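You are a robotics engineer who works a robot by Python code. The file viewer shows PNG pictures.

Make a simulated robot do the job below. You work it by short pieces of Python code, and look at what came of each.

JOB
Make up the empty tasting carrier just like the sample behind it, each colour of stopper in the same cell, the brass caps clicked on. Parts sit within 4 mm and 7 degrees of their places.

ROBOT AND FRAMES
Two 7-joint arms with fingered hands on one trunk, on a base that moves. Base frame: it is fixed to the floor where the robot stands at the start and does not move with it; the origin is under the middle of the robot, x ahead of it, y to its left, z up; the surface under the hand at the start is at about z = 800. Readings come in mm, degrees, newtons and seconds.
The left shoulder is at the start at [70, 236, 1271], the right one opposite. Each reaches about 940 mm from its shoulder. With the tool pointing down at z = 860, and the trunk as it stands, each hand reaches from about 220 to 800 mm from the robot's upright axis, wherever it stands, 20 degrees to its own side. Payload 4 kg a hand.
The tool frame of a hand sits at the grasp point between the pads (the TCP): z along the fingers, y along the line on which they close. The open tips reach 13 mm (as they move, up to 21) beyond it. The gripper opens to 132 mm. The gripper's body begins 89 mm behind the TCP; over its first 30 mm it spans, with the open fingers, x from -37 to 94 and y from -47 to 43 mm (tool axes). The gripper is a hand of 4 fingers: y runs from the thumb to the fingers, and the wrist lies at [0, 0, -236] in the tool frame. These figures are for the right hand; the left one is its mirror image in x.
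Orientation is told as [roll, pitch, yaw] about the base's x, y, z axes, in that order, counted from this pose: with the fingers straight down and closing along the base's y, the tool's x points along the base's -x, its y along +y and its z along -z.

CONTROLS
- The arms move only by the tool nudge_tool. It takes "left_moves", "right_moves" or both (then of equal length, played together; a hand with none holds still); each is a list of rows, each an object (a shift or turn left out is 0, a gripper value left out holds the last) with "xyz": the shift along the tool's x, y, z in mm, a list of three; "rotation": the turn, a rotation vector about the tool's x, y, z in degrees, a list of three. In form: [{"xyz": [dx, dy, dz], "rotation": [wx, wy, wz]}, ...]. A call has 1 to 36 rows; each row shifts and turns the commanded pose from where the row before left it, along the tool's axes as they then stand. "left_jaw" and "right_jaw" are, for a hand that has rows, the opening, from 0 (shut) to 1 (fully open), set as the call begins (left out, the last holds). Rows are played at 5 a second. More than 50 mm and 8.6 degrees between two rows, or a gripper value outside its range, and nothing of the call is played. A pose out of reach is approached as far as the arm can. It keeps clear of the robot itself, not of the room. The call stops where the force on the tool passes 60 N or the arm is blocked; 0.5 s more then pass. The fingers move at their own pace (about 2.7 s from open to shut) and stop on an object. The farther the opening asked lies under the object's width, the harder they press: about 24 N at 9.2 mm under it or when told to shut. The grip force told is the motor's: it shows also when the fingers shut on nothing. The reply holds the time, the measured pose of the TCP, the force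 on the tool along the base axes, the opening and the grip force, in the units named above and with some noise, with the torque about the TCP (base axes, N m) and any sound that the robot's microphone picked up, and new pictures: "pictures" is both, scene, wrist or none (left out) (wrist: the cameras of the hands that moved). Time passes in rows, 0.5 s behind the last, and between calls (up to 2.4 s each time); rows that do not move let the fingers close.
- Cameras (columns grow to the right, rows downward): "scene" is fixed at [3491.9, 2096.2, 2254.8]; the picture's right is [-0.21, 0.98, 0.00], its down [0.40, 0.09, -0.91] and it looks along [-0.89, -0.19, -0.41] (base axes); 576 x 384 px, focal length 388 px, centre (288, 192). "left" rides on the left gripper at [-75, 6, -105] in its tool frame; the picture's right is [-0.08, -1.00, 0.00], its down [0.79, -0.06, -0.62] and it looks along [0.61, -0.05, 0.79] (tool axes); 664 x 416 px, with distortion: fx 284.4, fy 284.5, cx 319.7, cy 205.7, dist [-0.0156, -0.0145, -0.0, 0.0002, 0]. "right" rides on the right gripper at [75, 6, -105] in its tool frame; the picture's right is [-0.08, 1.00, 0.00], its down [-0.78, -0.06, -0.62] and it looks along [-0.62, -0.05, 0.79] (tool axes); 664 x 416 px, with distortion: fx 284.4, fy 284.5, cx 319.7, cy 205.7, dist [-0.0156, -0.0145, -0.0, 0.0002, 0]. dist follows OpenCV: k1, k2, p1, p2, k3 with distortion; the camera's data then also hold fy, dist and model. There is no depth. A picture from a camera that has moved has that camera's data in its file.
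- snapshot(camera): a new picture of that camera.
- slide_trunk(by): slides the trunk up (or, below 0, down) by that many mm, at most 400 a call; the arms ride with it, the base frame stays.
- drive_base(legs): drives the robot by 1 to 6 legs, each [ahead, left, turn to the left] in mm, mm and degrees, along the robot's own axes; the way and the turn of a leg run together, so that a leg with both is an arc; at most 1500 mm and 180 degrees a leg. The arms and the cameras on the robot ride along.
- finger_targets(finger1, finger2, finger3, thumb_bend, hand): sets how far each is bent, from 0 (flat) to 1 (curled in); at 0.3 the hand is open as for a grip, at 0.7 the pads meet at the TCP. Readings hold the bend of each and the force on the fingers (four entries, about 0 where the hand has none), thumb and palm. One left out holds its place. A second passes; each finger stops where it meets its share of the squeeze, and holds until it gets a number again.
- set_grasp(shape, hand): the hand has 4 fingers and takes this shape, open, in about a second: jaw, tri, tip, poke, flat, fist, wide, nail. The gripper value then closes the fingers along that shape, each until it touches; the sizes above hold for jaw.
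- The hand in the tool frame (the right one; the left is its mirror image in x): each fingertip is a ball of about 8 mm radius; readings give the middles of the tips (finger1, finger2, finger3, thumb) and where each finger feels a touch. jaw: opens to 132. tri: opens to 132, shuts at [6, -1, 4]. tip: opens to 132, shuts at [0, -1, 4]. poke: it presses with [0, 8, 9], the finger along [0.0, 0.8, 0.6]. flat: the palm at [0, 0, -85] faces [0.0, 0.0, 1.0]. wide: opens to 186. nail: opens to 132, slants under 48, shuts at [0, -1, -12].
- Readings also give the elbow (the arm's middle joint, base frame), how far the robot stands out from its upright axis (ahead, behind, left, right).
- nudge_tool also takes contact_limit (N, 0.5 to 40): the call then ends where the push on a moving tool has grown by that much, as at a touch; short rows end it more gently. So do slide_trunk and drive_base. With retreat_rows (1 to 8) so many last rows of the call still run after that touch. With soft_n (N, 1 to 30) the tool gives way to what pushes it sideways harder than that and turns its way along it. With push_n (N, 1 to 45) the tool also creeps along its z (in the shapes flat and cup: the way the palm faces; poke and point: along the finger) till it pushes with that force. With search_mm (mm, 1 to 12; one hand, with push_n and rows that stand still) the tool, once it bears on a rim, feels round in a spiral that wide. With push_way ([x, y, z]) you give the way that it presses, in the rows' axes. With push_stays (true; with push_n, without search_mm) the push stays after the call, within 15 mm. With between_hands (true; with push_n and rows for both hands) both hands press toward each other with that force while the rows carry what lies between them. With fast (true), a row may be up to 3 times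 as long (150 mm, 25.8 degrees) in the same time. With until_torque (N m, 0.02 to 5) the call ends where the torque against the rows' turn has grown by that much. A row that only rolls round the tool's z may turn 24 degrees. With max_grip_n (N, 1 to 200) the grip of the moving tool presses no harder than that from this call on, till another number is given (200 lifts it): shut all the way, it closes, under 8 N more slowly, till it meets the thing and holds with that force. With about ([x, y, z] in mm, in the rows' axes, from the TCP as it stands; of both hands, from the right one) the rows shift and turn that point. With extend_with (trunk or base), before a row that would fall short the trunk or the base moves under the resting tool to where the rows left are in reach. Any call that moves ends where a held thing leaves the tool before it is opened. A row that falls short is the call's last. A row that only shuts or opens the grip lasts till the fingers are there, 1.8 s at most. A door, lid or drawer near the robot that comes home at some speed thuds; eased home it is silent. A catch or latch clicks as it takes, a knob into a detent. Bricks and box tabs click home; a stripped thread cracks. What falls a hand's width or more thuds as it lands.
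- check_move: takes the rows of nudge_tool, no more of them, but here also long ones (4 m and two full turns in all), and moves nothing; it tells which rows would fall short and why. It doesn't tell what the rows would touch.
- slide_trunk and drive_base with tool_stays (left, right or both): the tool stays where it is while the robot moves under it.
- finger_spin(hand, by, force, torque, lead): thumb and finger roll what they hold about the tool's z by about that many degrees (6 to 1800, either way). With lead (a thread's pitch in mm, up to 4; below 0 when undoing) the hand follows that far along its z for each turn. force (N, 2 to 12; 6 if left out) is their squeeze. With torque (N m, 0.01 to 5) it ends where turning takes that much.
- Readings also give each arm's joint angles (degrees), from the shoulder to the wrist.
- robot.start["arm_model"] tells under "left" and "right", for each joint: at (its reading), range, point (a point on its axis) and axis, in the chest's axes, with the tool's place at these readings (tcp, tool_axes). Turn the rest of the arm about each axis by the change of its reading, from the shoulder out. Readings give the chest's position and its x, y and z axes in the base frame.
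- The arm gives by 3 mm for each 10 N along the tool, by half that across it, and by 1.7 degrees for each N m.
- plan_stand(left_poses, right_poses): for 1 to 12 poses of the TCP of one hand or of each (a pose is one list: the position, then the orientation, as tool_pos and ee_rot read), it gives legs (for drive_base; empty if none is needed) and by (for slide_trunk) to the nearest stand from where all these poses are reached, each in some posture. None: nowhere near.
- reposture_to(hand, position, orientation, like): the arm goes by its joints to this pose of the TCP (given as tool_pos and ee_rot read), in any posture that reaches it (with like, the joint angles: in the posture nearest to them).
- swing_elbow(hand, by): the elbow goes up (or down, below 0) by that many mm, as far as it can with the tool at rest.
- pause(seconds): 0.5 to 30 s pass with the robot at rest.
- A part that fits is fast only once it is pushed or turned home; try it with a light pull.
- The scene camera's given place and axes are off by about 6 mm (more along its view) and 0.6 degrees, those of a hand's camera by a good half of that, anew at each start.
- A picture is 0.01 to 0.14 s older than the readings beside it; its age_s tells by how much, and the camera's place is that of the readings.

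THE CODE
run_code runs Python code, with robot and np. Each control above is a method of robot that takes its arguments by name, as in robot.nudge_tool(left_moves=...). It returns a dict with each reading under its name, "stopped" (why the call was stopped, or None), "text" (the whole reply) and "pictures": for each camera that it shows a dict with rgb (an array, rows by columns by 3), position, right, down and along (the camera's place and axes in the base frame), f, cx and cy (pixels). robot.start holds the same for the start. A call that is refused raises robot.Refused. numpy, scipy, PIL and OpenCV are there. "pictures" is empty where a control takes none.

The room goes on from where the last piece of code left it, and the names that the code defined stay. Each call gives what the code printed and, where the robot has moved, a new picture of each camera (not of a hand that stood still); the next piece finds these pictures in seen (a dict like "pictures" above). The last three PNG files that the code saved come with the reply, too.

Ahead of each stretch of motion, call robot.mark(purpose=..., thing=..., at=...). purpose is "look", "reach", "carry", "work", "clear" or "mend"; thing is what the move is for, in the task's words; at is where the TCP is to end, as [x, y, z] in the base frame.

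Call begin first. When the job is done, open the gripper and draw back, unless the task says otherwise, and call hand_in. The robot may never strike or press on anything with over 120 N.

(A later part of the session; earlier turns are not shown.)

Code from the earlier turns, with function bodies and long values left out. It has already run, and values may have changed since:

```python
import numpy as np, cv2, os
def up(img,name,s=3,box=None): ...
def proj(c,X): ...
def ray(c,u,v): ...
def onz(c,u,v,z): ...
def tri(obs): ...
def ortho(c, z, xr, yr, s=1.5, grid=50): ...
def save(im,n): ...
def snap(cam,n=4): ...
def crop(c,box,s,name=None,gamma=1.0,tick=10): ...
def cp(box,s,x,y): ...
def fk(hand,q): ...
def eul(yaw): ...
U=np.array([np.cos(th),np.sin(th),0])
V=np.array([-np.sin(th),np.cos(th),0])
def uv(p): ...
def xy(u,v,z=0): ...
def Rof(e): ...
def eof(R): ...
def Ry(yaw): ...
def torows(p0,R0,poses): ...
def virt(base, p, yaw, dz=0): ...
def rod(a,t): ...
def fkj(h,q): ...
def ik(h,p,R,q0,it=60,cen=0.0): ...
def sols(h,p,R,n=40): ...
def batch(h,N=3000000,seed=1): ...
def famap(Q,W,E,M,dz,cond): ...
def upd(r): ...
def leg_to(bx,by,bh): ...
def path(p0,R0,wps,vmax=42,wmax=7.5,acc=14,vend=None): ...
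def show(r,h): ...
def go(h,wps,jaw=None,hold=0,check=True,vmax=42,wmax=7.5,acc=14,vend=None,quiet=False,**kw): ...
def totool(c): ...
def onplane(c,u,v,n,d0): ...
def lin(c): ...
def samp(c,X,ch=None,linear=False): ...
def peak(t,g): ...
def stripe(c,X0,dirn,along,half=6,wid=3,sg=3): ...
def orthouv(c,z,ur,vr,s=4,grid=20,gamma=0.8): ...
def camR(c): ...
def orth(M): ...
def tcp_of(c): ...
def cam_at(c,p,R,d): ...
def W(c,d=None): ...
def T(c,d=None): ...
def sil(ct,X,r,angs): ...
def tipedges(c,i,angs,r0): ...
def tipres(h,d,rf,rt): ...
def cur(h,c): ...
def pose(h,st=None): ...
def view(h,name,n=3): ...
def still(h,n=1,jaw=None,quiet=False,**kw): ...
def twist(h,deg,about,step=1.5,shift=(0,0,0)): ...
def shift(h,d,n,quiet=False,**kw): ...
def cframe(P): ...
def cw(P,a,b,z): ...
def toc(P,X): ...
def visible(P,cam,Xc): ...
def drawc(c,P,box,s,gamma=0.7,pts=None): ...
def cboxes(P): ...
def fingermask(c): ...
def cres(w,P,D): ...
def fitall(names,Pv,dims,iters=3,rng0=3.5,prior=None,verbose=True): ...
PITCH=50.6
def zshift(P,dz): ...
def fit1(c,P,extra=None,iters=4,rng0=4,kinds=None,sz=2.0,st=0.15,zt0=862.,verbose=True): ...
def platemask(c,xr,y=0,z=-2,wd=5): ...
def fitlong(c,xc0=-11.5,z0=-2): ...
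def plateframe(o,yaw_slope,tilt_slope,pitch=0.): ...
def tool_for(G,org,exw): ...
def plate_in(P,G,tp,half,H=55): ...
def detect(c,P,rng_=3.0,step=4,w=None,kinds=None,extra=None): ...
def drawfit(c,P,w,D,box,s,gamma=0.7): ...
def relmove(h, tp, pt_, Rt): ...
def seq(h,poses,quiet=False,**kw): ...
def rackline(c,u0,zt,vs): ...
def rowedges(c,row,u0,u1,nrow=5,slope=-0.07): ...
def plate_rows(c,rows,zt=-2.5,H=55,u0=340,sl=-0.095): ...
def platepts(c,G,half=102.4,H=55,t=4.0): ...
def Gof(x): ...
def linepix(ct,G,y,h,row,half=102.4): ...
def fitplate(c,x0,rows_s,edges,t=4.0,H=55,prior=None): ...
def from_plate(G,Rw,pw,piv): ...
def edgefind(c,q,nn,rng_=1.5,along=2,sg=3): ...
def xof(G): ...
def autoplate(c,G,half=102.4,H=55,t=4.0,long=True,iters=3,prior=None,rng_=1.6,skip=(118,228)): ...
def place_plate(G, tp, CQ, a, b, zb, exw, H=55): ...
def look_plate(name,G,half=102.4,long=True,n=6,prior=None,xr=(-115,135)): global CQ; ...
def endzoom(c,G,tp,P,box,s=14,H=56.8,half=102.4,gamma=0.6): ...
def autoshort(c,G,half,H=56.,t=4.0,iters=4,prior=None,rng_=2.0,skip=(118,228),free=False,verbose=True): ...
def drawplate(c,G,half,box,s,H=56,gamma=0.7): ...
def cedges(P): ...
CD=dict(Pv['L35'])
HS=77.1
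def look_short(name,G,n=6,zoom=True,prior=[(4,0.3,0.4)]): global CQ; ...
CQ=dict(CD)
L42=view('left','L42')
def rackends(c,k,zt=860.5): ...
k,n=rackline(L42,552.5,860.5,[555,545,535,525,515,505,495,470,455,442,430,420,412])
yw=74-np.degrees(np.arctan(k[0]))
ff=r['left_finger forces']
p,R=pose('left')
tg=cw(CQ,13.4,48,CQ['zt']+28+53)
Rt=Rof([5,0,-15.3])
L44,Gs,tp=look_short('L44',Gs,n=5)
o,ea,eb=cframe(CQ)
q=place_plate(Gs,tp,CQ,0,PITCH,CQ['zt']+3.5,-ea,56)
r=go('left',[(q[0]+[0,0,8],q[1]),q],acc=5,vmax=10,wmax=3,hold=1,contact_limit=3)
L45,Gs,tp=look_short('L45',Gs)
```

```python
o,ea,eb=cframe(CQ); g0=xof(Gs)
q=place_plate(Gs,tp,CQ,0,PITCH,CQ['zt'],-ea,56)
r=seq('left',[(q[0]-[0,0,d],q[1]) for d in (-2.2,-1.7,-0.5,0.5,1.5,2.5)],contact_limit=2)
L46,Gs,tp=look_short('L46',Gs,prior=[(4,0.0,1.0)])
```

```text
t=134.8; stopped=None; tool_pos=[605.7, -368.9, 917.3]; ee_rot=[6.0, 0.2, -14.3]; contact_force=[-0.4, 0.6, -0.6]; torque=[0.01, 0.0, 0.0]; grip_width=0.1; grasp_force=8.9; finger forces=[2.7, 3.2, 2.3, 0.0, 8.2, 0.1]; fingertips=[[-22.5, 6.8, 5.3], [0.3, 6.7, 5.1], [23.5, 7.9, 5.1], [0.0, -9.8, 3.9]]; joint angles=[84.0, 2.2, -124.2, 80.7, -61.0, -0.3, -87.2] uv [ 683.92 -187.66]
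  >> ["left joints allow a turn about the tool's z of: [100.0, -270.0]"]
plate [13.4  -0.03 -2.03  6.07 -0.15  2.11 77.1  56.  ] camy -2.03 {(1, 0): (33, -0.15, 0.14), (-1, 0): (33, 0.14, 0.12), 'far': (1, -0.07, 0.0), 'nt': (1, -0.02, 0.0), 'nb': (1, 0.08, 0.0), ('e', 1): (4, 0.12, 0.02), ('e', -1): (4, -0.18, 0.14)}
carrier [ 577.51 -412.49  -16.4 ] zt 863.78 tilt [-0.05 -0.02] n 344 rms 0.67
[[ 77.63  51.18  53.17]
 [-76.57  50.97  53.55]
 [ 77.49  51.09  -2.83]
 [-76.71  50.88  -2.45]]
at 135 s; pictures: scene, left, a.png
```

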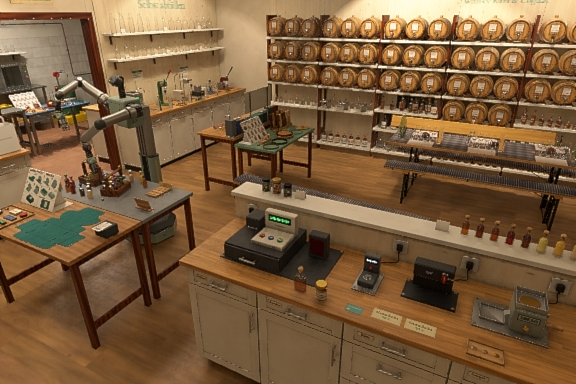

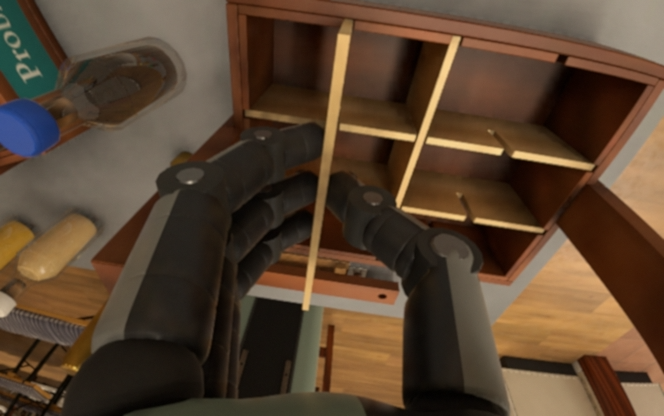

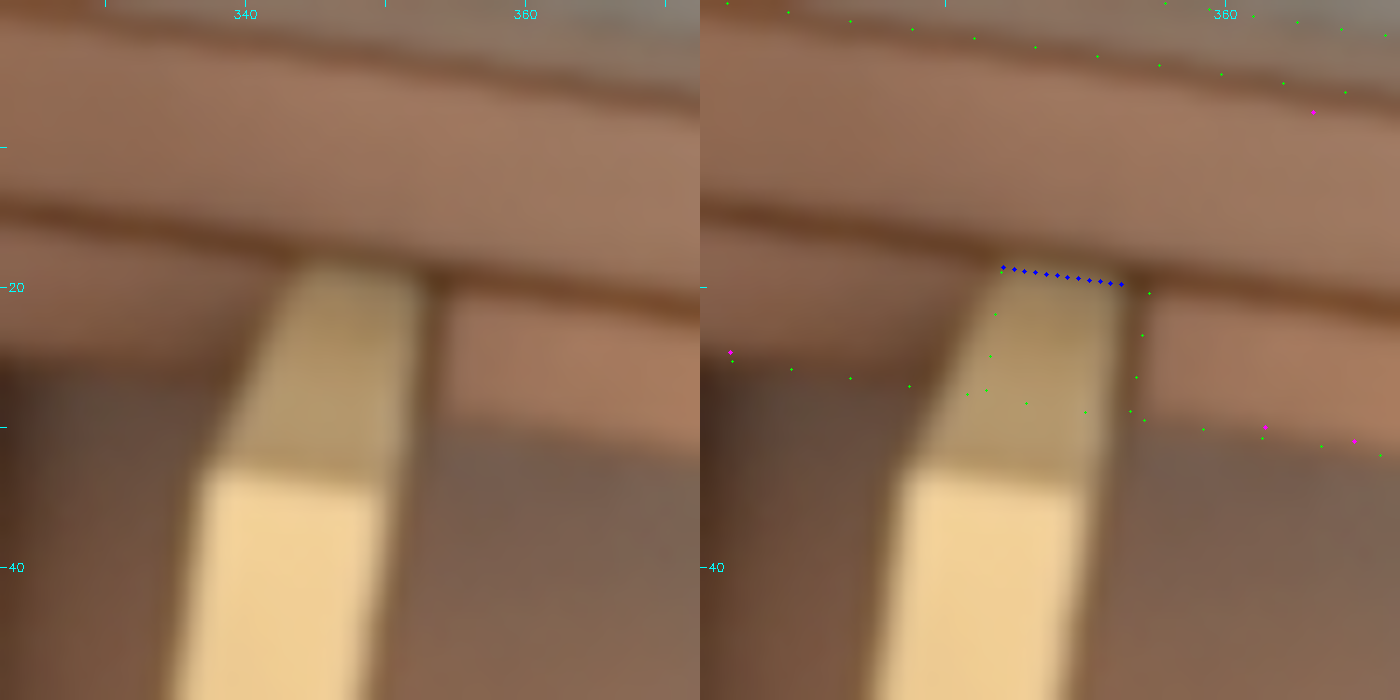

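```python
o,ea,eb=cframe(CQ); g0=xof(Gs)
q=place_plate(Gs,tp,CQ,0,PITCH,CQ['zt'],-ea,56)
r=seq('left',[(q[0]-[0,0,d],q[1]) for d in (3.2,4.5,6,8)],contact_limit=2)
L47,Gs,tp=look_short('L47',Gs,n=3,prior=[(4,0.0,1.0)],zoom=False)
ok=abs(xof(Gs)[4]-g0[4])<1.0 and not r['stopped']; print(ok)
if ok:
    q=place_plate(Gs,tp,CQ,0,PITCH,CQ['zt'],-ea,56)
    r=seq('left',[(q[0]-[0,0,d],q[1]) for d in (10,14,19,23,26,28,30,32,35,40,45,49,52,54,55.5,57,58.5,60,61.5)],contact_limit=2.6)
    L48=view('left','L48'); print(r.get('left_touch'),q[0][2]-pose('left')[0][2])
    crop(L48,(60,0,660,400),2.5,'a.png',0.7,20)
```

```text
t=136.0; stopped=None; tool_pos=[605.0, -367.3, 910.2]; ee_rot=[6.0, 0.2, -14.3]; contact_force=[-0.2, 0.2, -0.1]; torque=[0.04, 0.0, 0.02]; grip_width=0.1; grasp_force=8.6; finger forces=[2.6, 3.3, 2.3, 0.0, 8.2, 0.0]; fingertips=[[-22.5, 6.8, 5.3], [0.3, 6.7, 5.1], [23.5, 7.9, 5.1], [0.0, -9.8, 3.9]]; joint angles=[83.5, 2.0, -124.5, 80.1, -60.6, -0.6, -87.4] uv [ 682.8  -186.31]
  >> ["left joints allow a turn about the tool's z of: [100.0, -270.0]"]
plate [12.98  0.14 -3.87  7.03 -1.35  2.11 77.1  56.  ] camy -3.52 {(1, 0): (33, -0.05, 0.15), (-1, 0): (33, 0.07, 0.13), 'far': (1, -0.02, 0.0), 'nt': (1, 0.02, 0.0), 'nb': (1, 0.0, 0.0), ('e', 1): (4, 0.15, 0.21), ('e', -1): (4, 0.12, 0.84)}
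carrier [ 577.89 -413.03  -16.48] zt 864.07 tilt [-0.03  0.04] n 325 rms 0.62
[[ 77.11  50.96  51.45]
 [-77.06  50.84  48.44]
 [ 78.21  49.94  -4.53]
 [-75.96  49.82  -7.54]]
False
at 136 s; pictures: scene, left
```

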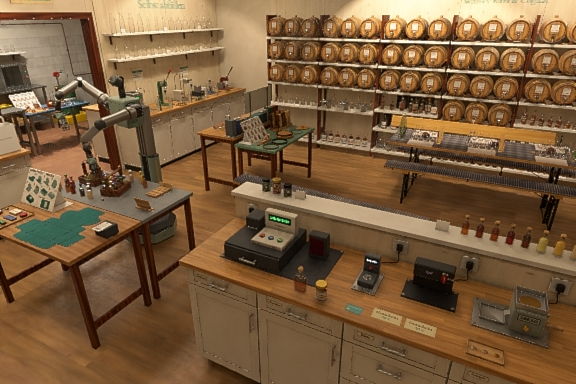

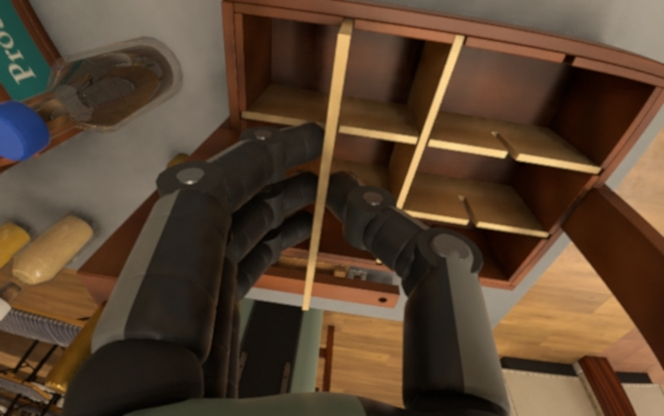

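```python
def toprows(c,G,half):
    ct=T(c);out=[]
    for s in(-half,half):
        q=proj(ct,G[0]+G[1]@[s,0,0]);k,st=edgefind(c,q,np.array([-0.1,0.995]),4,1); out.append(None if k is None else round(float(q[1]+k),2))
    return out
for c in(L44,L45,L46,L47): print(toprows(c,Gs,HS))
```

```text
[33.47, 311.13]
[34.0, 310.04]
[34.07, 309.85]
[34.05, 309.81]
at 136 s; pictures: none, as the robot has not moved
```

```python
p,R=pose('left')
r=seq('left',[(p-[0,0,d-8],R) for d in (10,14,19,23,26,28,30,32,35,40,45,49,52,54,55.5,57,58.5,60,61.5)],contact_limit=2.6)
L48=view('left','L48'); print(r.get('left_touch'),p[2]+8-pose('left')[0][2],toprows(L48,Gs,HS))
crop(L48,(60,0,660,400),2.5,'a.png',0.7,20)
```

```text
t=140.2; stopped=stopped in row 19 (left hand): the force on the tool changed by as much as was asked; the commanded pose now lies on the row's line, as far along as the tool got; tool_pos=[605.2, -365.8, 860.7]; ee_rot=[6.4, -0.2, -14.4]; contact_force=[0.4, 0.5, 0.1]; torque=[-0.03, 0.02, 0.0]; grip_width=0.0; grasp_force=8.5; finger forces=[2.4, 3.1, 3.2, 0.1, 9.0, 0.0]; fingertips=[[-23.5, 5.8, 5.3], [0.3, 6.7, 5.1], [23.5, 7.9, 5.1], [0.0, -9.8, 3.9]]; joint angles=[75.6, 0.3, -124.0, 71.0, -59.6, -3.9, -93.0] uv [ 682.58 -184.81]
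  >> ["left joints allow a turn about the tool's z of: [90.0, -290.0]", "stopped in row 19 (left hand): the force on the tool changed by as much as was asked; the commanded pose now lies on the row's line, as far along as the tool got"]
[[-23.3, 0.0, 5.4], [0.0, 1.3, 4.6], [22.9, 1.1, 5.9], [0.0, -3.3, 4.5]] 57.896763015063016 [33.1, 310.69]
at 140 s; pictures: scene, left, a.png
```

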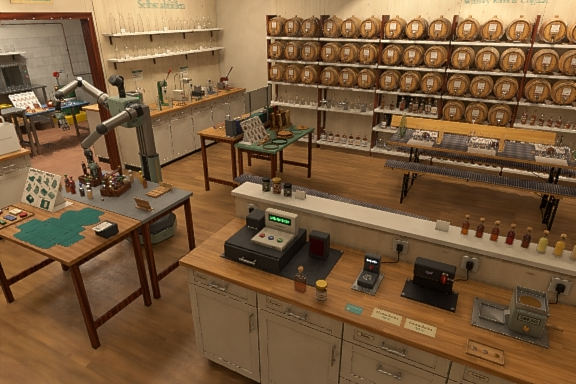

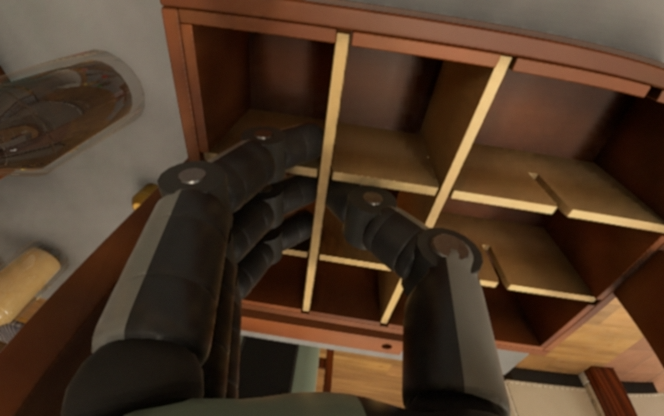

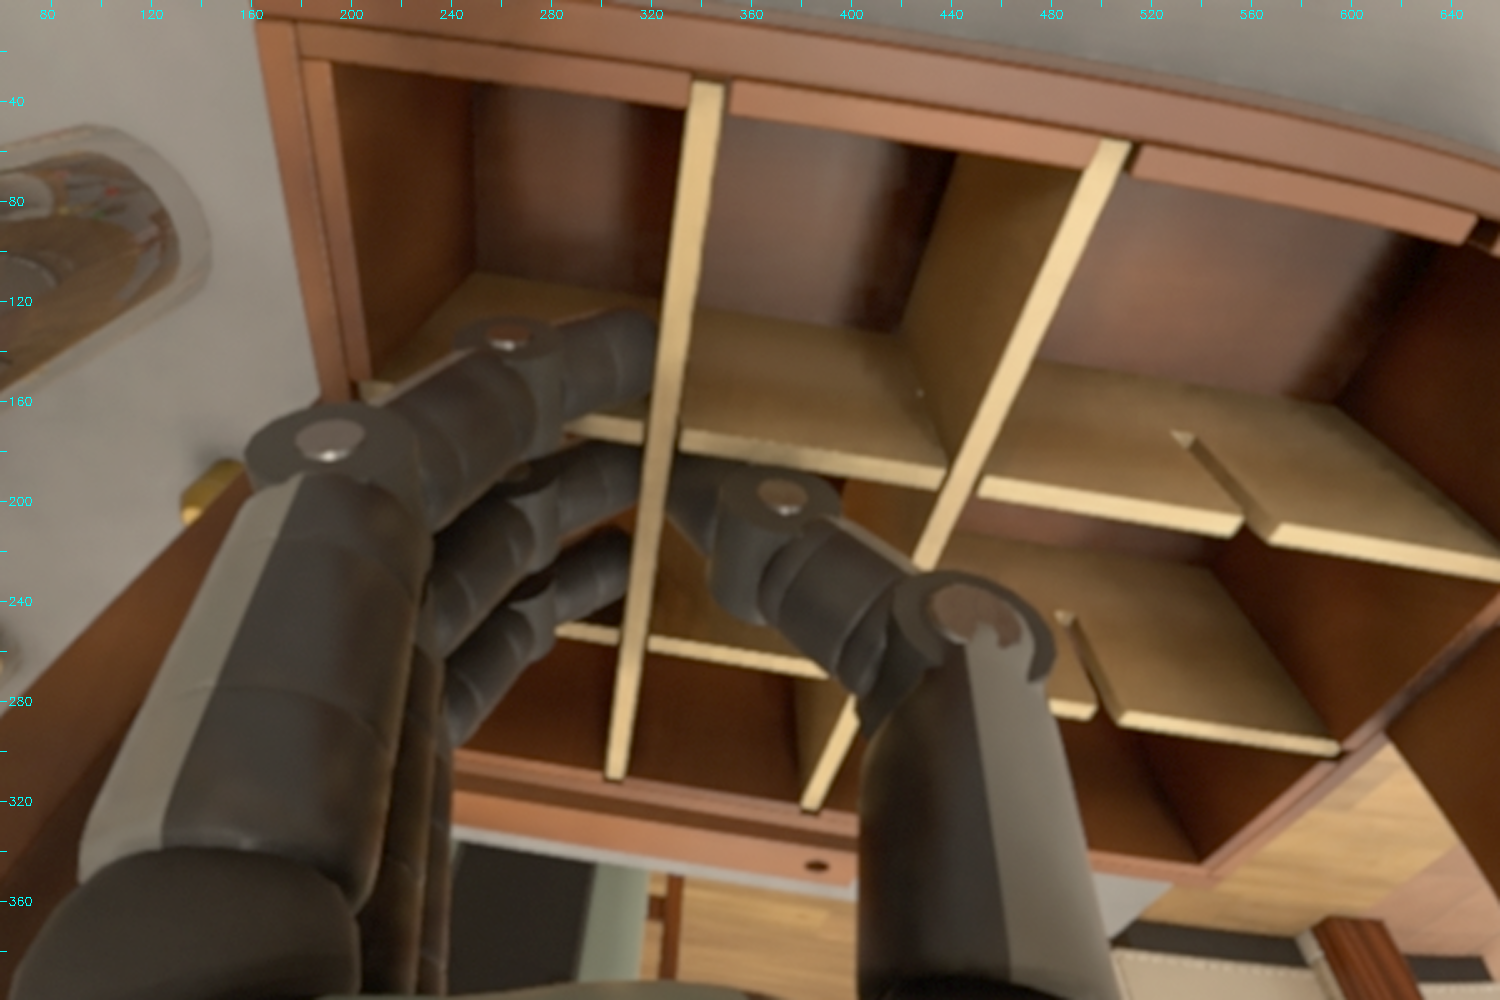

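```python
CQ=dict(CD);CQ.update(x=578.0,y=-412.6,yaw=-16.45)
p,R=pose('left')
robot.mark(purpose='clear',thing='second short divider',at=[float(x) for x in p+[0,0,40]])
r=still('left',1,jaw=0.1)
robot.mark(purpose='reach',thing='third short divider',at=[float(x) for x in xy(473,498,858)])
r=go('left',[(p+[0,0,40],R),(p+[0,0,150],R),(xy(672,-100,1052),Ry(0)),(xy(640,200,1050),Ry(45)),(xy(530,440,980),Ry(70)),(xy(473,498,914),Ry(74.5))],jaw=0.1,vmax=47,acc=14)
L49=view('left','L49')
save(orthouv(W(L49),860.5,(420,560),(360,590),5),'a.png'); print(uv(pose('left')[0]),pose('left')[0],eof(pose('left')[1]))
k,n=rackline(L49,473,860.5,[555,545,535,525,515,505,495,470,455,442,430,420,412]);print(k,n,np.polyval(k,497),rackends(L49,k))
```

```text
t=141.9; stopped=None; tool_pos=[604.2, -367.9, 860.9]; ee_rot=[6.4, -0.2, -14.4]; contact_force=[0.5, 0.5, 0.0]; torque=[0.01, -0.02, -0.03]; grip_width=13.5; grasp_force=0.1; finger forces=[0.4, 0.0, 0.0, 0.1, 0.1, 0.0]; fingertips=[[-23.3, 18.1, 5.1], [0.3, 15.3, 5.9], [22.7, 13.5, 6.4], [0.1, -16.7, 3.7]]; joint angles=[75.6, 0.2, -124.0, 70.9, -59.7, -3.9, -93.0] uv [ 682.2  -187.11]
  >> ["left joints allow a turn about the tool's z of: [90.0, -290.0]"]
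t=147.6; stopped=None; tool_pos=[593.9, 348.3, 913.8]; ee_rot=[0.1, 0.3, 74.5]; contact_force=[0.3, 0.5, -0.6]; torque=[0.03, -0.03, -0.01]; grip_width=12.1; grasp_force=0.1; finger forces=[0.1, 0.0, 0.0, 0.1, 0.0, 0.1]; fingertips=[[-23.3, 14.0, 6.1], [0.3, 15.3, 5.9], [22.7, 13.5, 6.4], [0.1, -16.7, 3.7]]; joint angles=[92.9, 113.0, -134.1, 91.2, -48.6, -1.8, -100.6] uv [474.89 498.51]
  >> ["left joints allow a turn about the tool's z of: [80.0, -290.0]"]
  rows 23 err [ 1.96 -0.03 -0.2 ]
[474.37 497.18] [593.03 347.16 911.8 ] [ 0.17  0.24 74.59]
[ -0.01 478.13] 11 472.8901930173381 [np.float64(559.2665447429382), np.float64(405.96187132205165)]
at 148 s; pictures: scene, left, a.png
```

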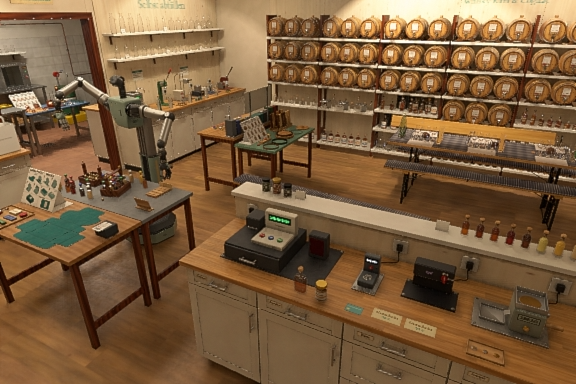

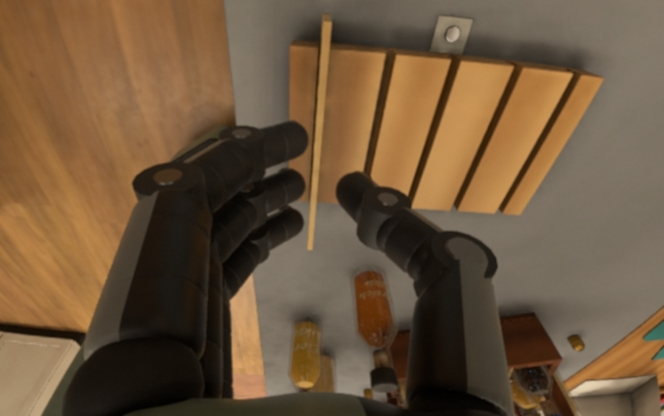

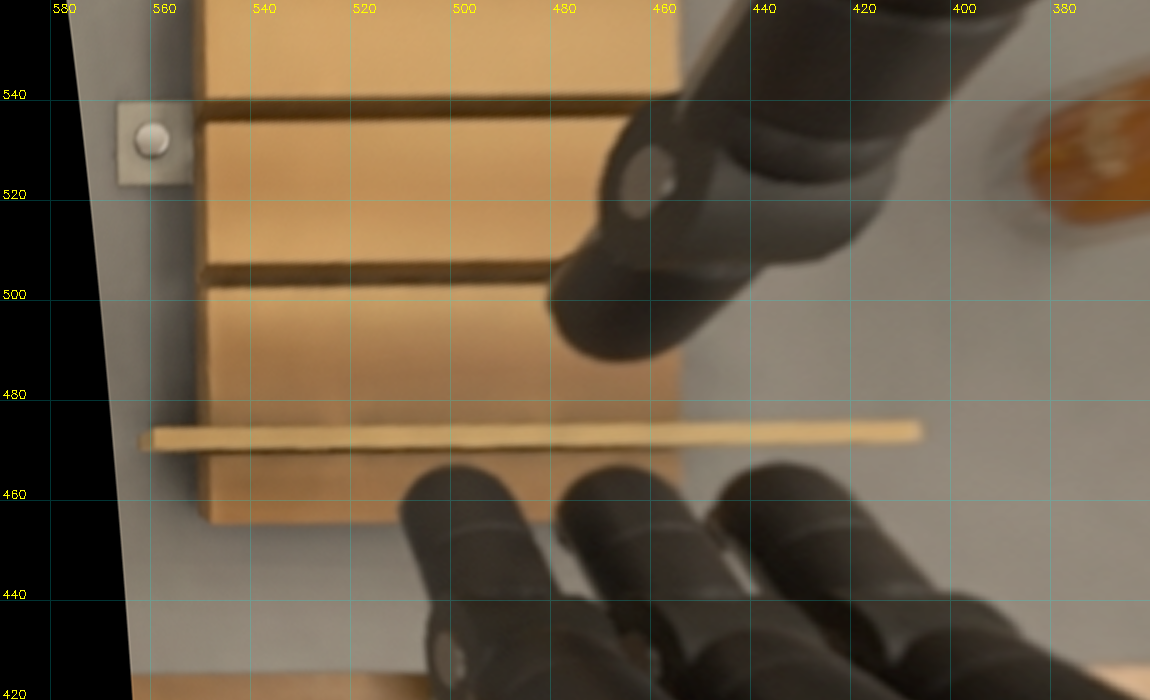

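```python
yw=74-np.degrees(np.arctan(k[0]))
tg=cw(CQ,-13.4,-48,CQ['zt']+28+53); Rt=Rof([5.5,0,165.3]); pg=xy(472.3,497.8,858)
mid=[(pg+[0,0,30],Ry(yw)),(pg+[0,0,85],Ry(yw)),(xy(545,410,1005),Ry(85)),(xy(640,200,1075),Ry(115)),(xy(655,-130,1077),Rof([3,0,155])),(tg+[0,0,95],Rt),(tg,Rt)]
print(robot.check_move(left_moves=torows(*pose('left'),[(pg,Ry(yw))]+mid+[(tg-[0,0,86]-3*V,Rt)]))['text'])
r=go('left',[(pg+[0,0,27],Ry(yw)),(pg,Ry(yw))],acc=8,vmax=20,contact_limit=5)
assert not r['stopped']
r=still('left',2,jaw=0.012,max_grip_n=9); print(r.get('left_touch'))
ff=r['left_finger forces']; assert 4<ff[4]<14 and sum(ff[:3])>4
L50=view('left','L50',1)
robot.mark(purpose='carry',thing='third short divider',at=[float(x) for x in cw(CQ,-13.4,-50.6,860)])
r=go('left',mid,vmax=46,acc=12)
Gs=Gof([13,-1,-3.3,5,0.1,1.5])
L51=view('left','L51',3); Gs=autoshort(L51,Gs,HS,rng_=3,prior=[(4,0.1,0.3)])
L51,Gs,tp=look_short('L51',Gs,n=5)
save(np.hstack([drawplate(L51,Gs,77.1,(310,0,370,80),10),drawplate(L51,Gs,77.1,(290,240,350,320),10)]),'b.png')
save(drawfit(L51,CQ,*fit1(L51,CQ,zt0=CD['zt'])[1:3],(100,0,664,340),2.7),'c.png')
```

```text
every row is in reach
left fingertips at the last pose, as now bent (base frame): [[523.0, -463.0, 853.0], [545.0, -470.0, 853.0], [568.0, -475.0, 853.0], [554.0, -439.0, 852.0]]
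t=150.2; stopped=None; tool_pos=[591.1, 350.0, 858.2]; ee_rot=[0.1, 0.3, 74.5]; contact_force=[-0.6, -0.2, 0.4]; torque=[0.02, 0.0, -0.01]; grip_width=12.1; grasp_force=0.1; finger forces=[0.0, 0.0, 0.0, 0.1, 0.0, 0.0]; fingertips=[[-23.3, 14.0, 6.1], [0.3, 15.3, 5.9], [22.7, 13.5, 6.4], [0.1, -16.7, 3.7]]; joint angles=[80.5, 99.3, -144.3, 86.0, -26.5, 5.3, -89.5] uv [471.73 499.37]
  >> ["left joints allow a turn about the tool's z of: [80.0, -260.0]"]
  rows 5 err [-0.12  1.67  0.2 ]
t=151.7; stopped=None; tool_pos=[591.0, 350.0, 858.3]; ee_rot=[0.1, 0.3, 74.5]; contact_force=[0.1, -0.1, -0.8]; torque=[-0.02, -0.02, -0.02]; grip_width=0.0; grasp_force=9.2; finger forces=[3.2, 3.0, 3.4, 0.0, 9.4, 0.1]; fingertips=[[-23.0, 7.7, 5.2], [0.1, 6.9, 4.4], [23.0, 7.1, 5.3], [-0.9, -9.5, 3.8]]; joint angles=[80.6, 99.3, -144.3, 86.0, -26.5, 5.3, -89.5] uv [471.63 499.34]
  >> ["left joints allow a turn about the tool's z of: [80.0, -260.0]"]
[[-22.9, 1.4, 5.7], [-0.6, 0.9, 4.9], [22.6, 0.0, 5.7], [0.5, -2.9, 4.3]]
t=157.8; stopped=None; tool_pos=[553.3, -454.6, 942.9]; ee_rot=[5.1, 0.0, 165.1]; contact_force=[0.3, 0.4, -0.8]; torque=[0.0, 0.0, -0.03]; grip_width=0.0; grasp_force=9.2; finger forces=[3.3, 2.2, 3.4, 0.1, 9.1, 0.0]; fingertips=[[-22.6, 7.1, 5.6], [0.1, 7.5, 5.9], [23.0, 7.1, 5.3], [-0.9, -9.5, 3.8]]; joint angles=[79.3, 0.9, -111.7, 80.6, -61.5, -7.5, 91.7] uv [ 657.17 -284.48]
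  >> ["left joints allow a turn about the tool's z of: [290.0, -90.0]"]
  rows 26 err [ 1.74  0.24 -1.  ]
plate [11.08 -0.5  -6.07 11.02  0.02 -0.4  77.1  56.  ] camy -14.42 {(1, 0): (32, -0.13, 0.45), (-1, 0): (33, 0.11, 0.44), 'far': (1, -0.02, 0.0), 'nt': (1, -0.01, 0.0), 'nb': (1, -0.02, 0.0), ('e', -1): (2, 0.08, 1.71), ('e', 1): (2, -0.14, 0.07)}
plate [11.08 -0.5  -6.06 10.82  0.03 -0.4  77.1  56.  ] camy -13.18 {(1, 0): (31, -0.08, 0.28), (-1, 0): (33, 0.1, 0.44), 'far': (1, -0.02, 0.0), 'nt': (1, -0.01, 0.0), 'nb': (1, -0.02, 0.0), ('e', -1): (2, -0.63, 0.77), ('e', 1): (1, -0.01, 0.0)}
carrier [ 578.7  -412.84  -16.42] zt 863.69 tilt [0.06 0.02] n 334 rms 0.59
[[-79.91 -49.1   83.41]
 [ 74.2  -43.87  83.2 ]
 [-80.17 -43.51  27.69]
 [ 73.94 -38.28  27.48]]
carrier [ 578.7  -412.84  -16.42] zt 863.69 tilt [0.06 0.02] n 334 rms 0.59
at 158 s; pictures: scene, left, a.png, b.png, c.png
```

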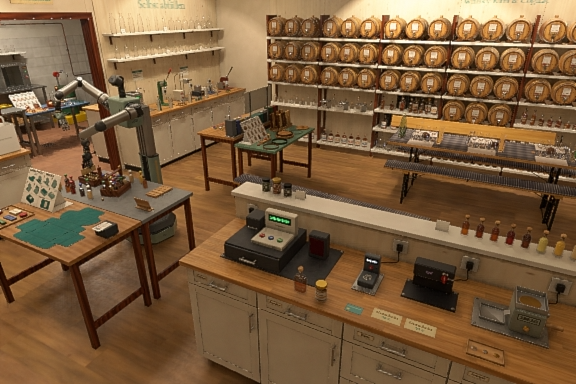

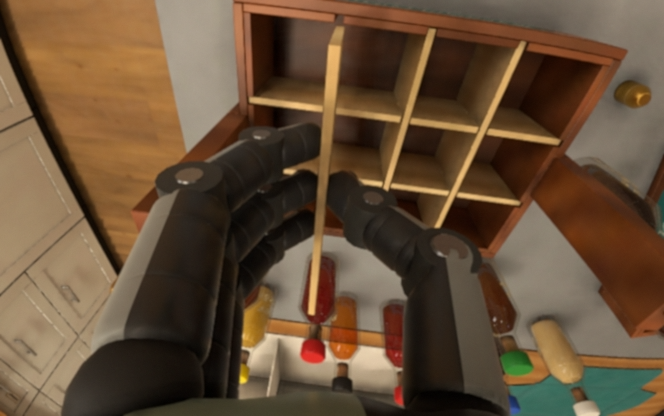

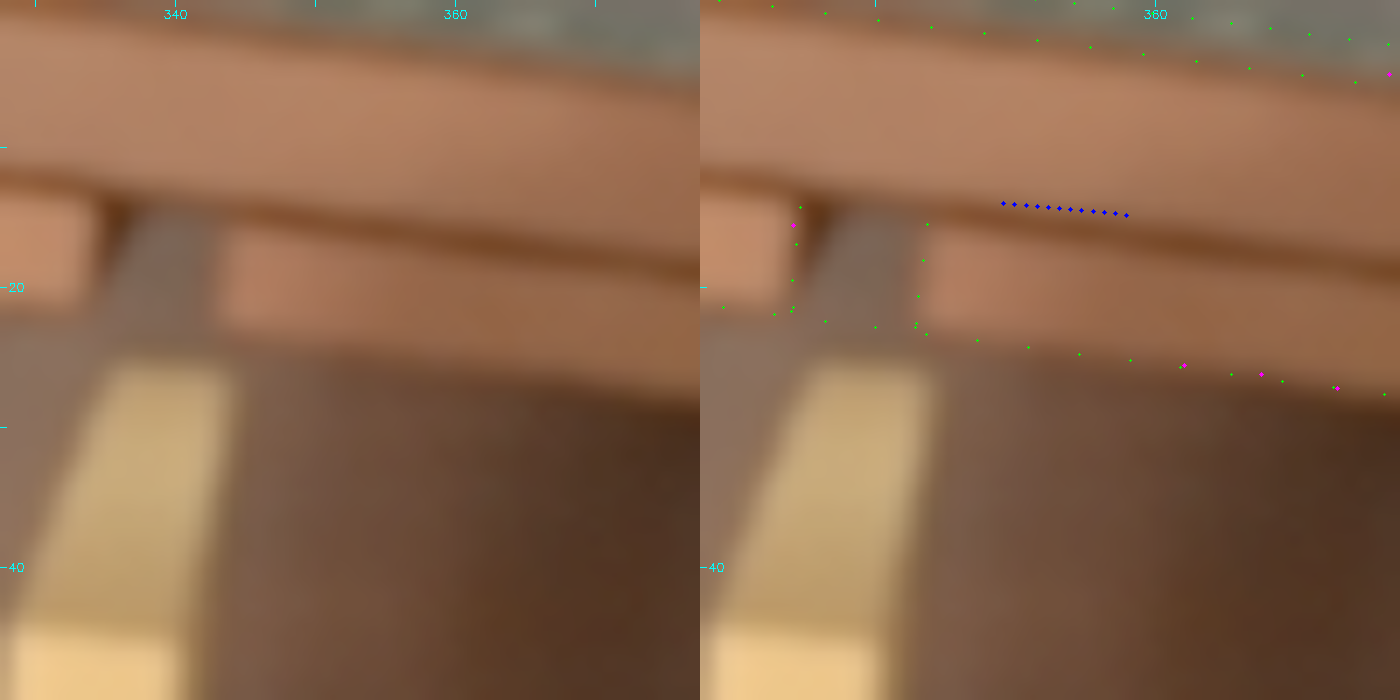

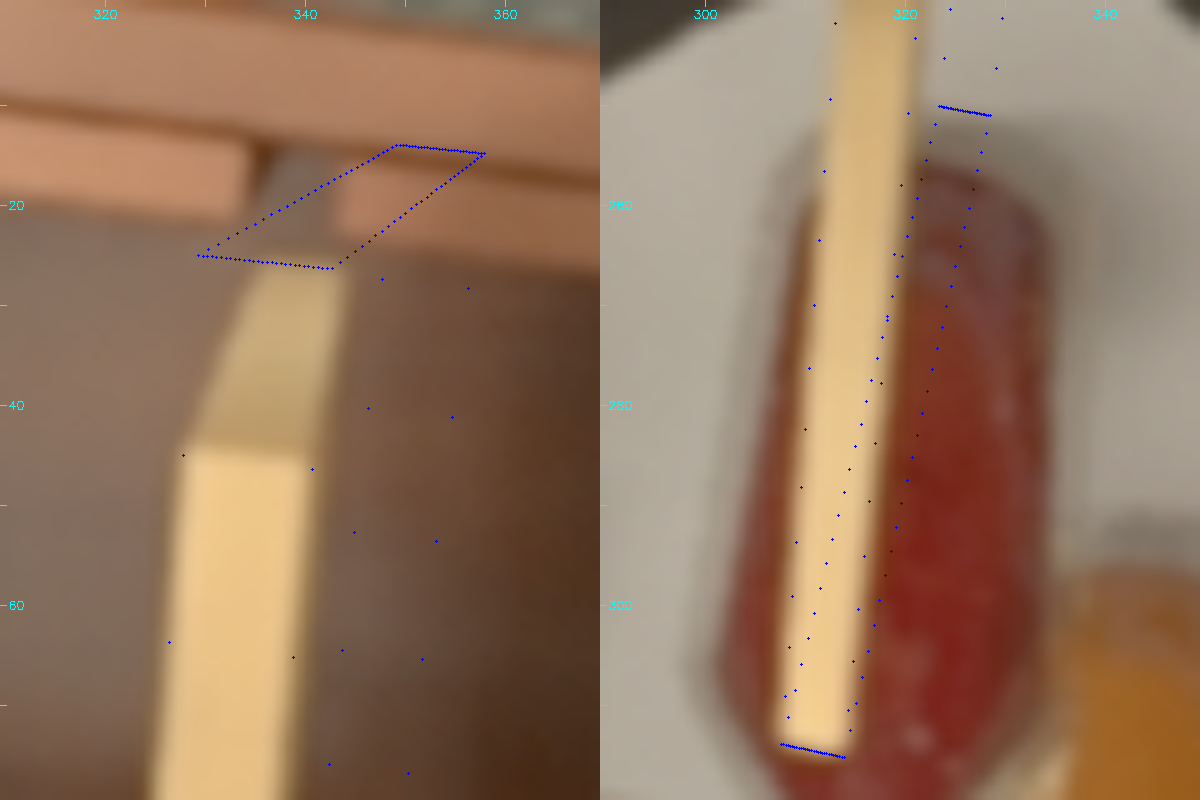

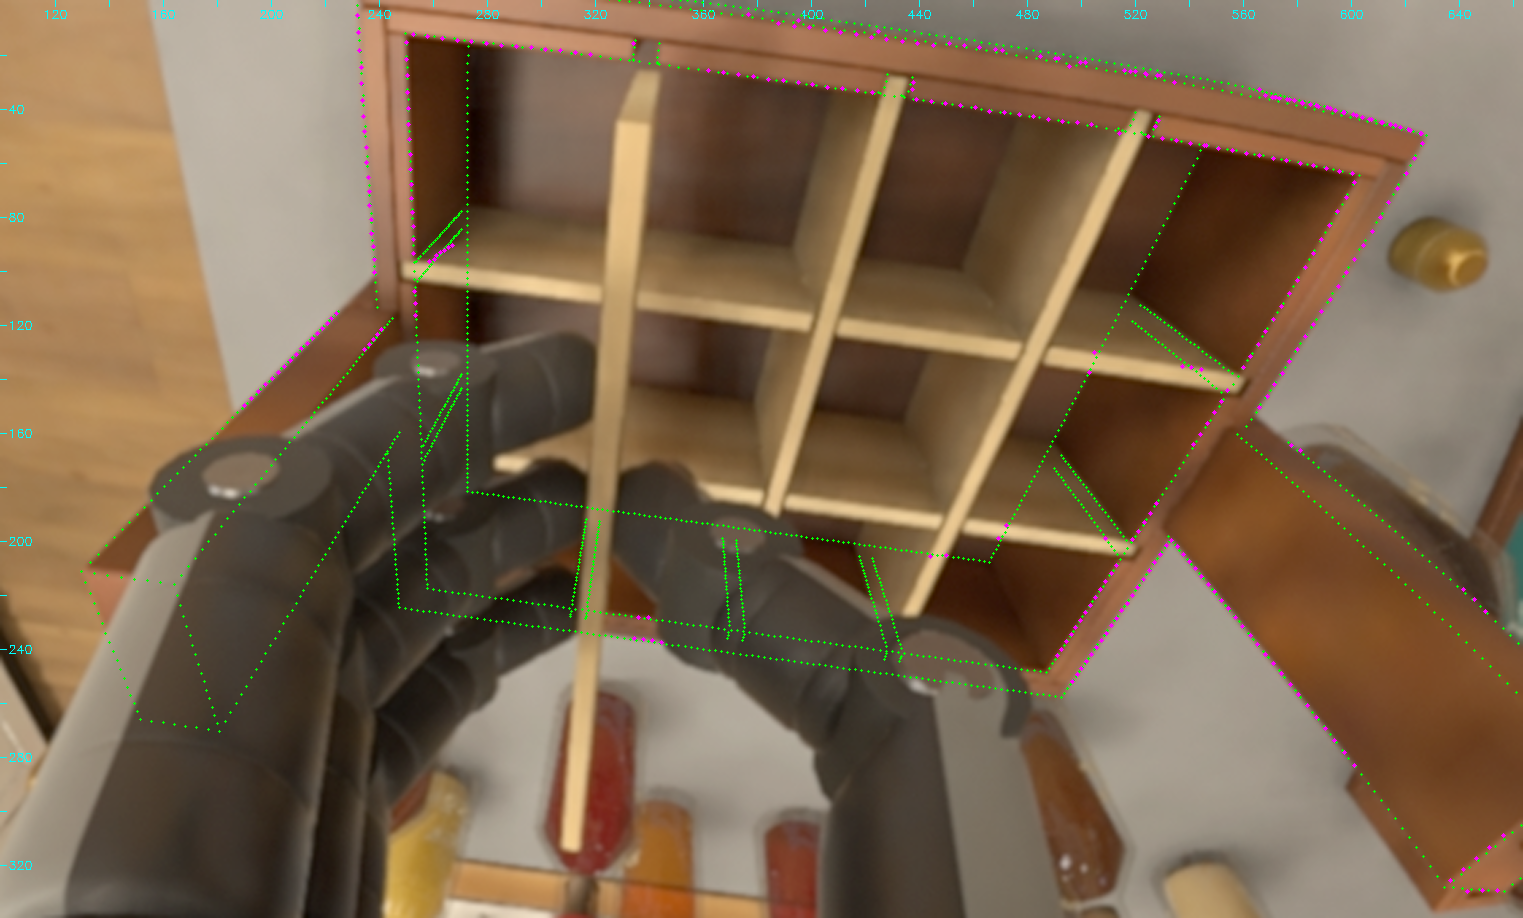

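```python
Gs=autoshort(L51,Gof([16.8,-0.4,-3.0,5.2,0.1,-0.3]),HS,rng_=2.5,prior=[(4,0.1,0.5)])
L51,Gs,tp=look_short('L51',Gs,n=5,prior=[(4,0.1,0.5)])
save(np.hstack([drawplate(L51,Gs,77.1,(310,0,370,80),10),drawplate(L51,Gs,77.1,(290,240,350,320),10)]),'b.png')
```

```text
plate [16.55 -0.69 -3.17  5.16 -0.23 -0.42 77.1  56.  ] camy -3.55 {(1, 0): (33, -0.27, 0.42), (-1, 0): (33, 0.19, 0.41), 'far': (1, -0.06, 0.0), 'nt': (1, -0.0, 0.0), 'nb': (1, 0.03, 0.0), ('e', 1): (4, 0.04, 0.05), ('e', -1): (4, -0.06, 0.04)}
plate [16.55 -0.7  -3.16  5.14 -0.22 -0.42 77.1  56.  ] camy -3.53 {(1, 0): (32, -0.22, 0.29), (-1, 0): (33, 0.18, 0.41), 'far': (1, -0.06, 0.0), 'nt': (1, -0.0, 0.0), 'nb': (1, 0.02, 0.0), ('e', 1): (4, 0.03, 0.06), ('e', -1): (4, -0.06, 0.03)}
carrier [ 578.75 -412.91  -16.42] zt 863.69 tilt [ 0.04 -0.  ] n 342 rms 0.55
[[-74.45 -49.01  80.88]
 [ 79.65 -43.76  80.01]
 [-74.77 -48.97  24.88]
 [ 79.34 -43.72  24.01]]
at 158 s; pictures: a.png, b.png
```

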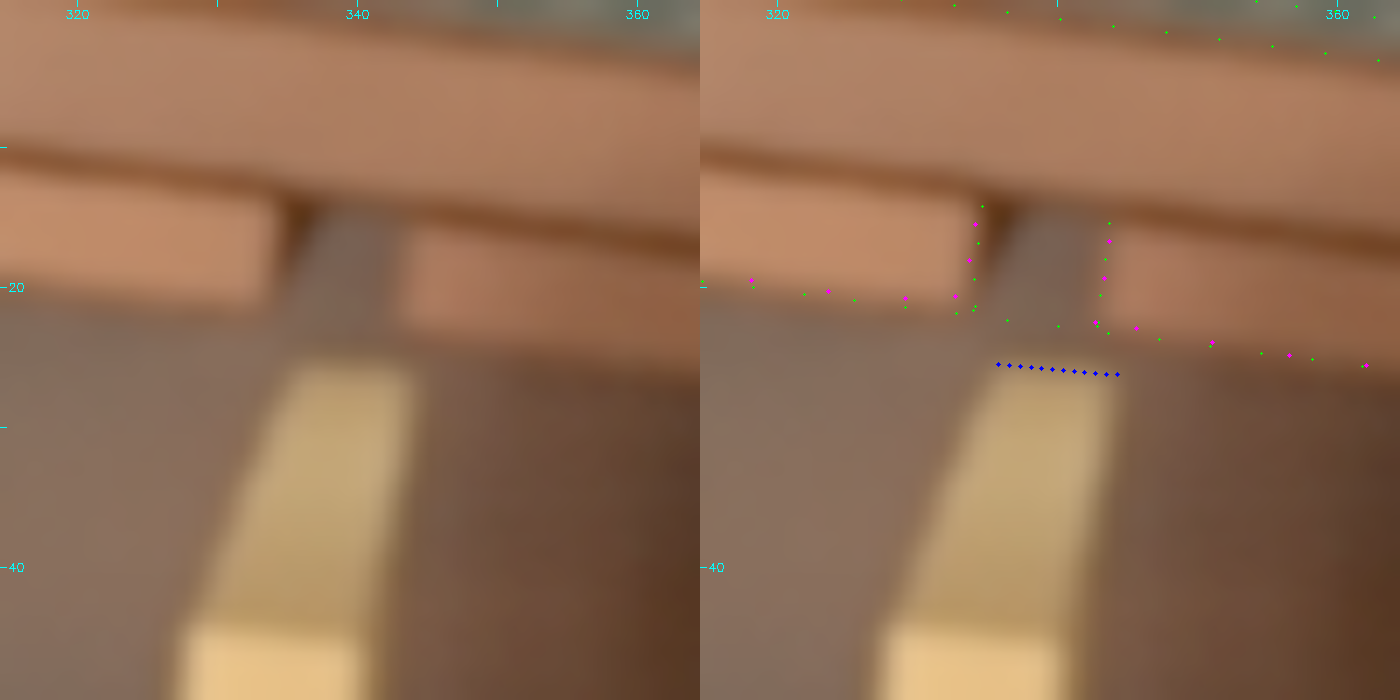

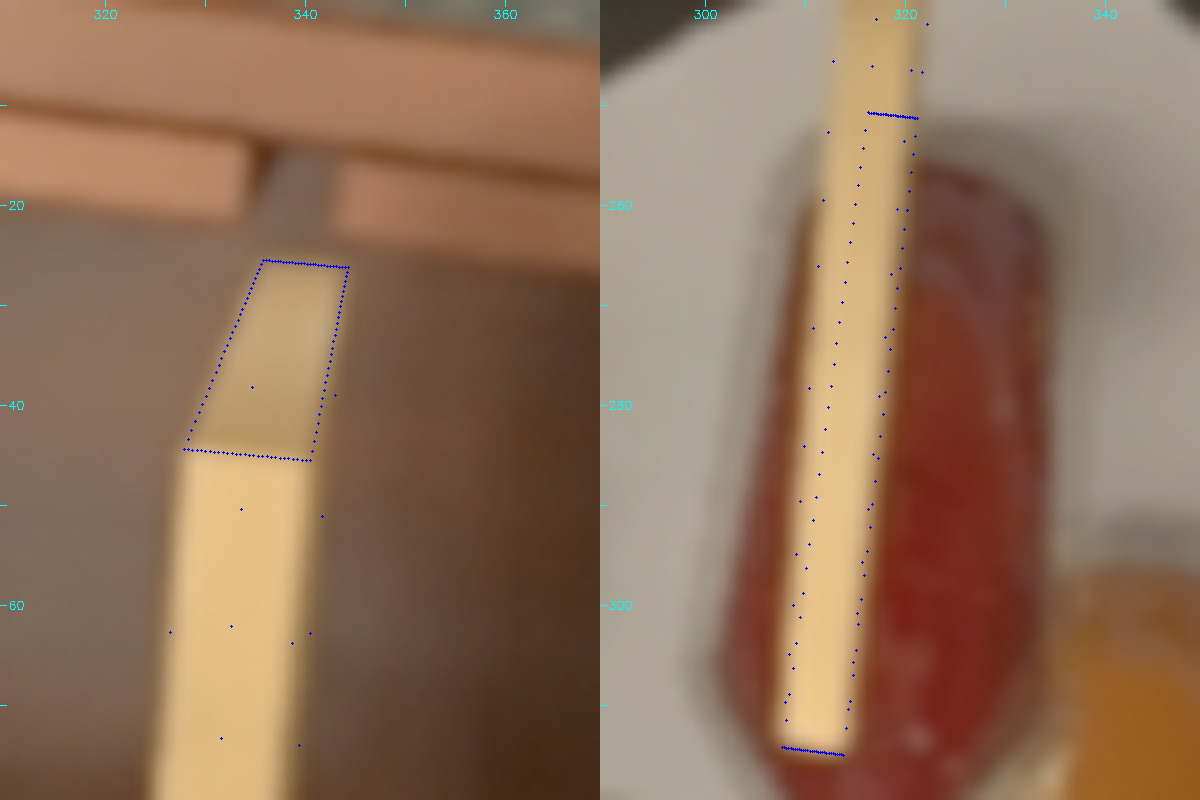

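```python
o,ea,eb=cframe(CQ)
q=place_plate(Gs,tp,CQ,0,-PITCH,CQ['zt']+3.5,ea,56)
r=go('left',[(q[0]+[0,0,8],q[1]),q],acc=5,vmax=10,wmax=3,hold=1,contact_limit=3)
L52,Gs,tp=look_short('L52',Gs,prior=[(4,0.0,0.5)]); print(toprows(L52,Gs,HS))
```

```text
t=159.2; stopped=None; tool_pos=[548.9, -456.3, 919.7]; ee_rot=[4.9, 0.3, 163.3]; contact_force=[-0.1, -0.9, -0.4]; torque=[-0.03, 0.01, -0.05]; grip_width=0.0; grasp_force=8.8; finger forces=[3.3, 2.4, 3.4, 0.0, 9.1, 0.0]; fingertips=[[-22.6, 7.1, 5.6], [0.1, 7.5, 5.9], [23.0, 7.1, 5.3], [0.1, -9.8, 3.2]]; joint angles=[77.2, -0.6, -113.3, 77.7, -59.6, -8.1, 88.6] uv [ 653.41 -287.33]
  >> ["left joints allow a turn about the tool's z of: [280.0, -100.0]"]
  rows 5 err [ 0.58  1.39 -0.34]
plate [16.59 -0.74 -3.19  4.59 -0.28 -0.44 77.1  56.  ] camy -3.85 {(1, 0): (33, -0.12, 0.13), (-1, 0): (33, 0.09, 0.35), (-1, 1): (19, -0.03, 0.38), 'far': (1, -0.04, 0.0), 'nt': (1, -0.04, 0.0), 'nb': (1, -0.02, 0.0), ('e', 1): (4, -0.77, 0.45), ('e', -1): (4, -0.85, 0.07)}
carrier [ 578.88 -411.5   -16.41] zt 863.48 tilt [-0.02 -0.01] n 287 rms 0.62
[[-77.34 -50.17  59.27]
 [ 76.86 -50.02  59.07]
 [-77.41 -50.69   3.27]
 [ 76.79 -50.54   3.07]]
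[45.17, 314.56]
at 159 s; pictures: scene, left, a.png
```

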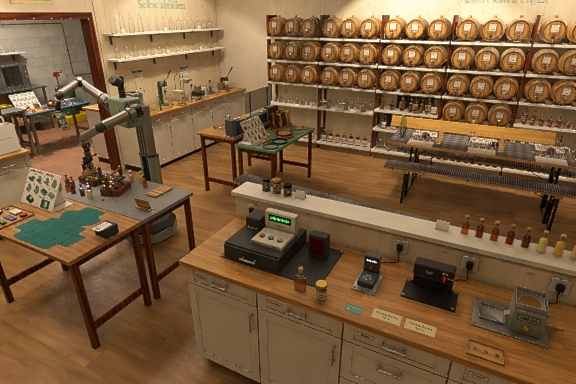

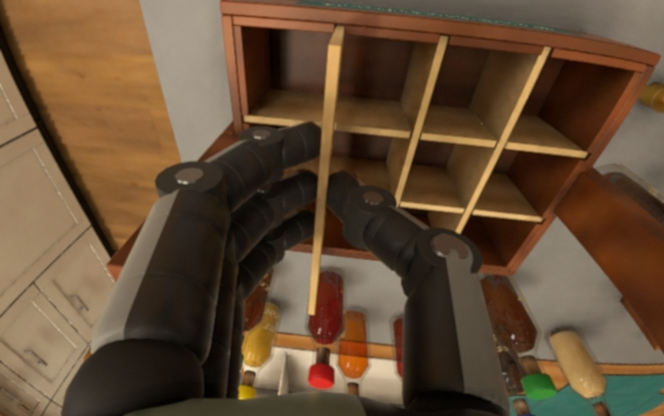

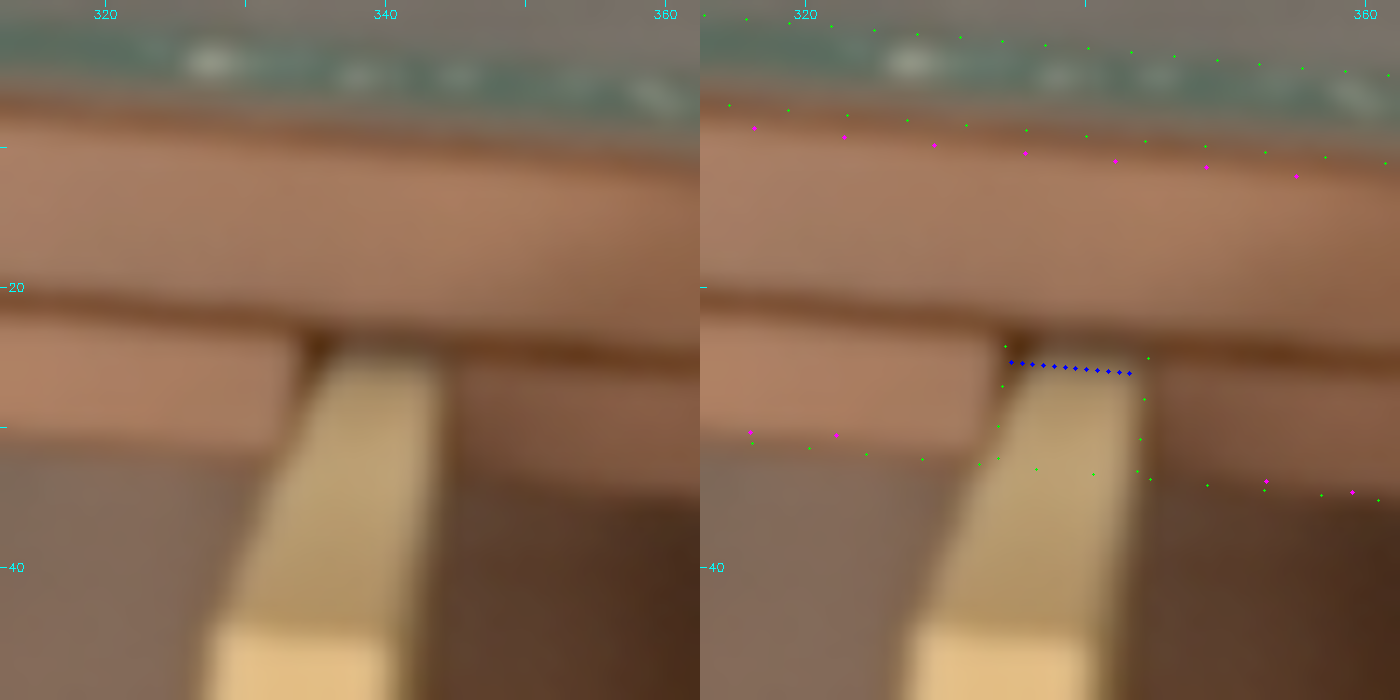

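```python
o,ea,eb=cframe(CQ); p,R=pose('left'); t0=toprows(L52,Gs,HS)
r=seq('left',[(p-0.4*eb+0.2*ea-[0,0,3.2+d],R) for d in (-2.2,-1.5,-0.5,0.5,1.5,2.5,3.5)],contact_limit=2)
L53,G_,tp=look_short('L53',Gs,n=4,prior=[(4,-0.25,0.05),(3,5.15,0.05)]); t1=toprows(L53,Gs,HS); print(t0,t1)
```

```text
t=160.9; stopped=None; tool_pos=[548.9, -457.3, 914.2]; ee_rot=[5.0, 0.3, 163.3]; contact_force=[-0.6, 0.2, -0.5]; torque=[0.01, -0.02, -0.02]; grip_width=0.0; grasp_force=8.5; finger forces=[3.4, 2.3, 3.4, 0.1, 9.1, 0.1]; fingertips=[[-22.6, 7.1, 5.6], [0.1, 7.5, 5.9], [23.0, 7.1, 5.3], [0.1, -9.8, 3.2]]; joint angles=[76.5, -1.0, -113.6, 76.5, -59.1, -8.2, 87.9] uv [ 653.69 -288.29]
  >> ["left joints allow a turn about the tool's z of: [280.0, -100.0]"]
plate [16.61 -0.73 -2.96  5.17 -0.24 -0.45 77.1  56.  ] camy -2.7 {(1, 0): (33, -0.16, 0.15), (-1, 0): (33, 0.16, 0.35), 'far': (1, -0.06, 0.0), 'nt': (1, -0.04, 0.0), 'nb': (1, 0.07, 0.0), ('e', 1): (4, -0.04, 0.08), ('e', -1): (4, -0.34, 0.2)}
carrier [ 577.28 -412.69  -16.3 ] zt 864.41 tilt [-0.05  0.03] n 291 rms 0.59
[[-76.74 -51.07  52.7 ]
 [ 77.46 -50.92  52.83]
 [-76.7  -51.03  -3.3 ]
 [ 77.5  -50.87  -3.17]]
[45.17, 314.56] [45.13, 314.32]
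at 161 s; pictures: scene, left, a.png
```

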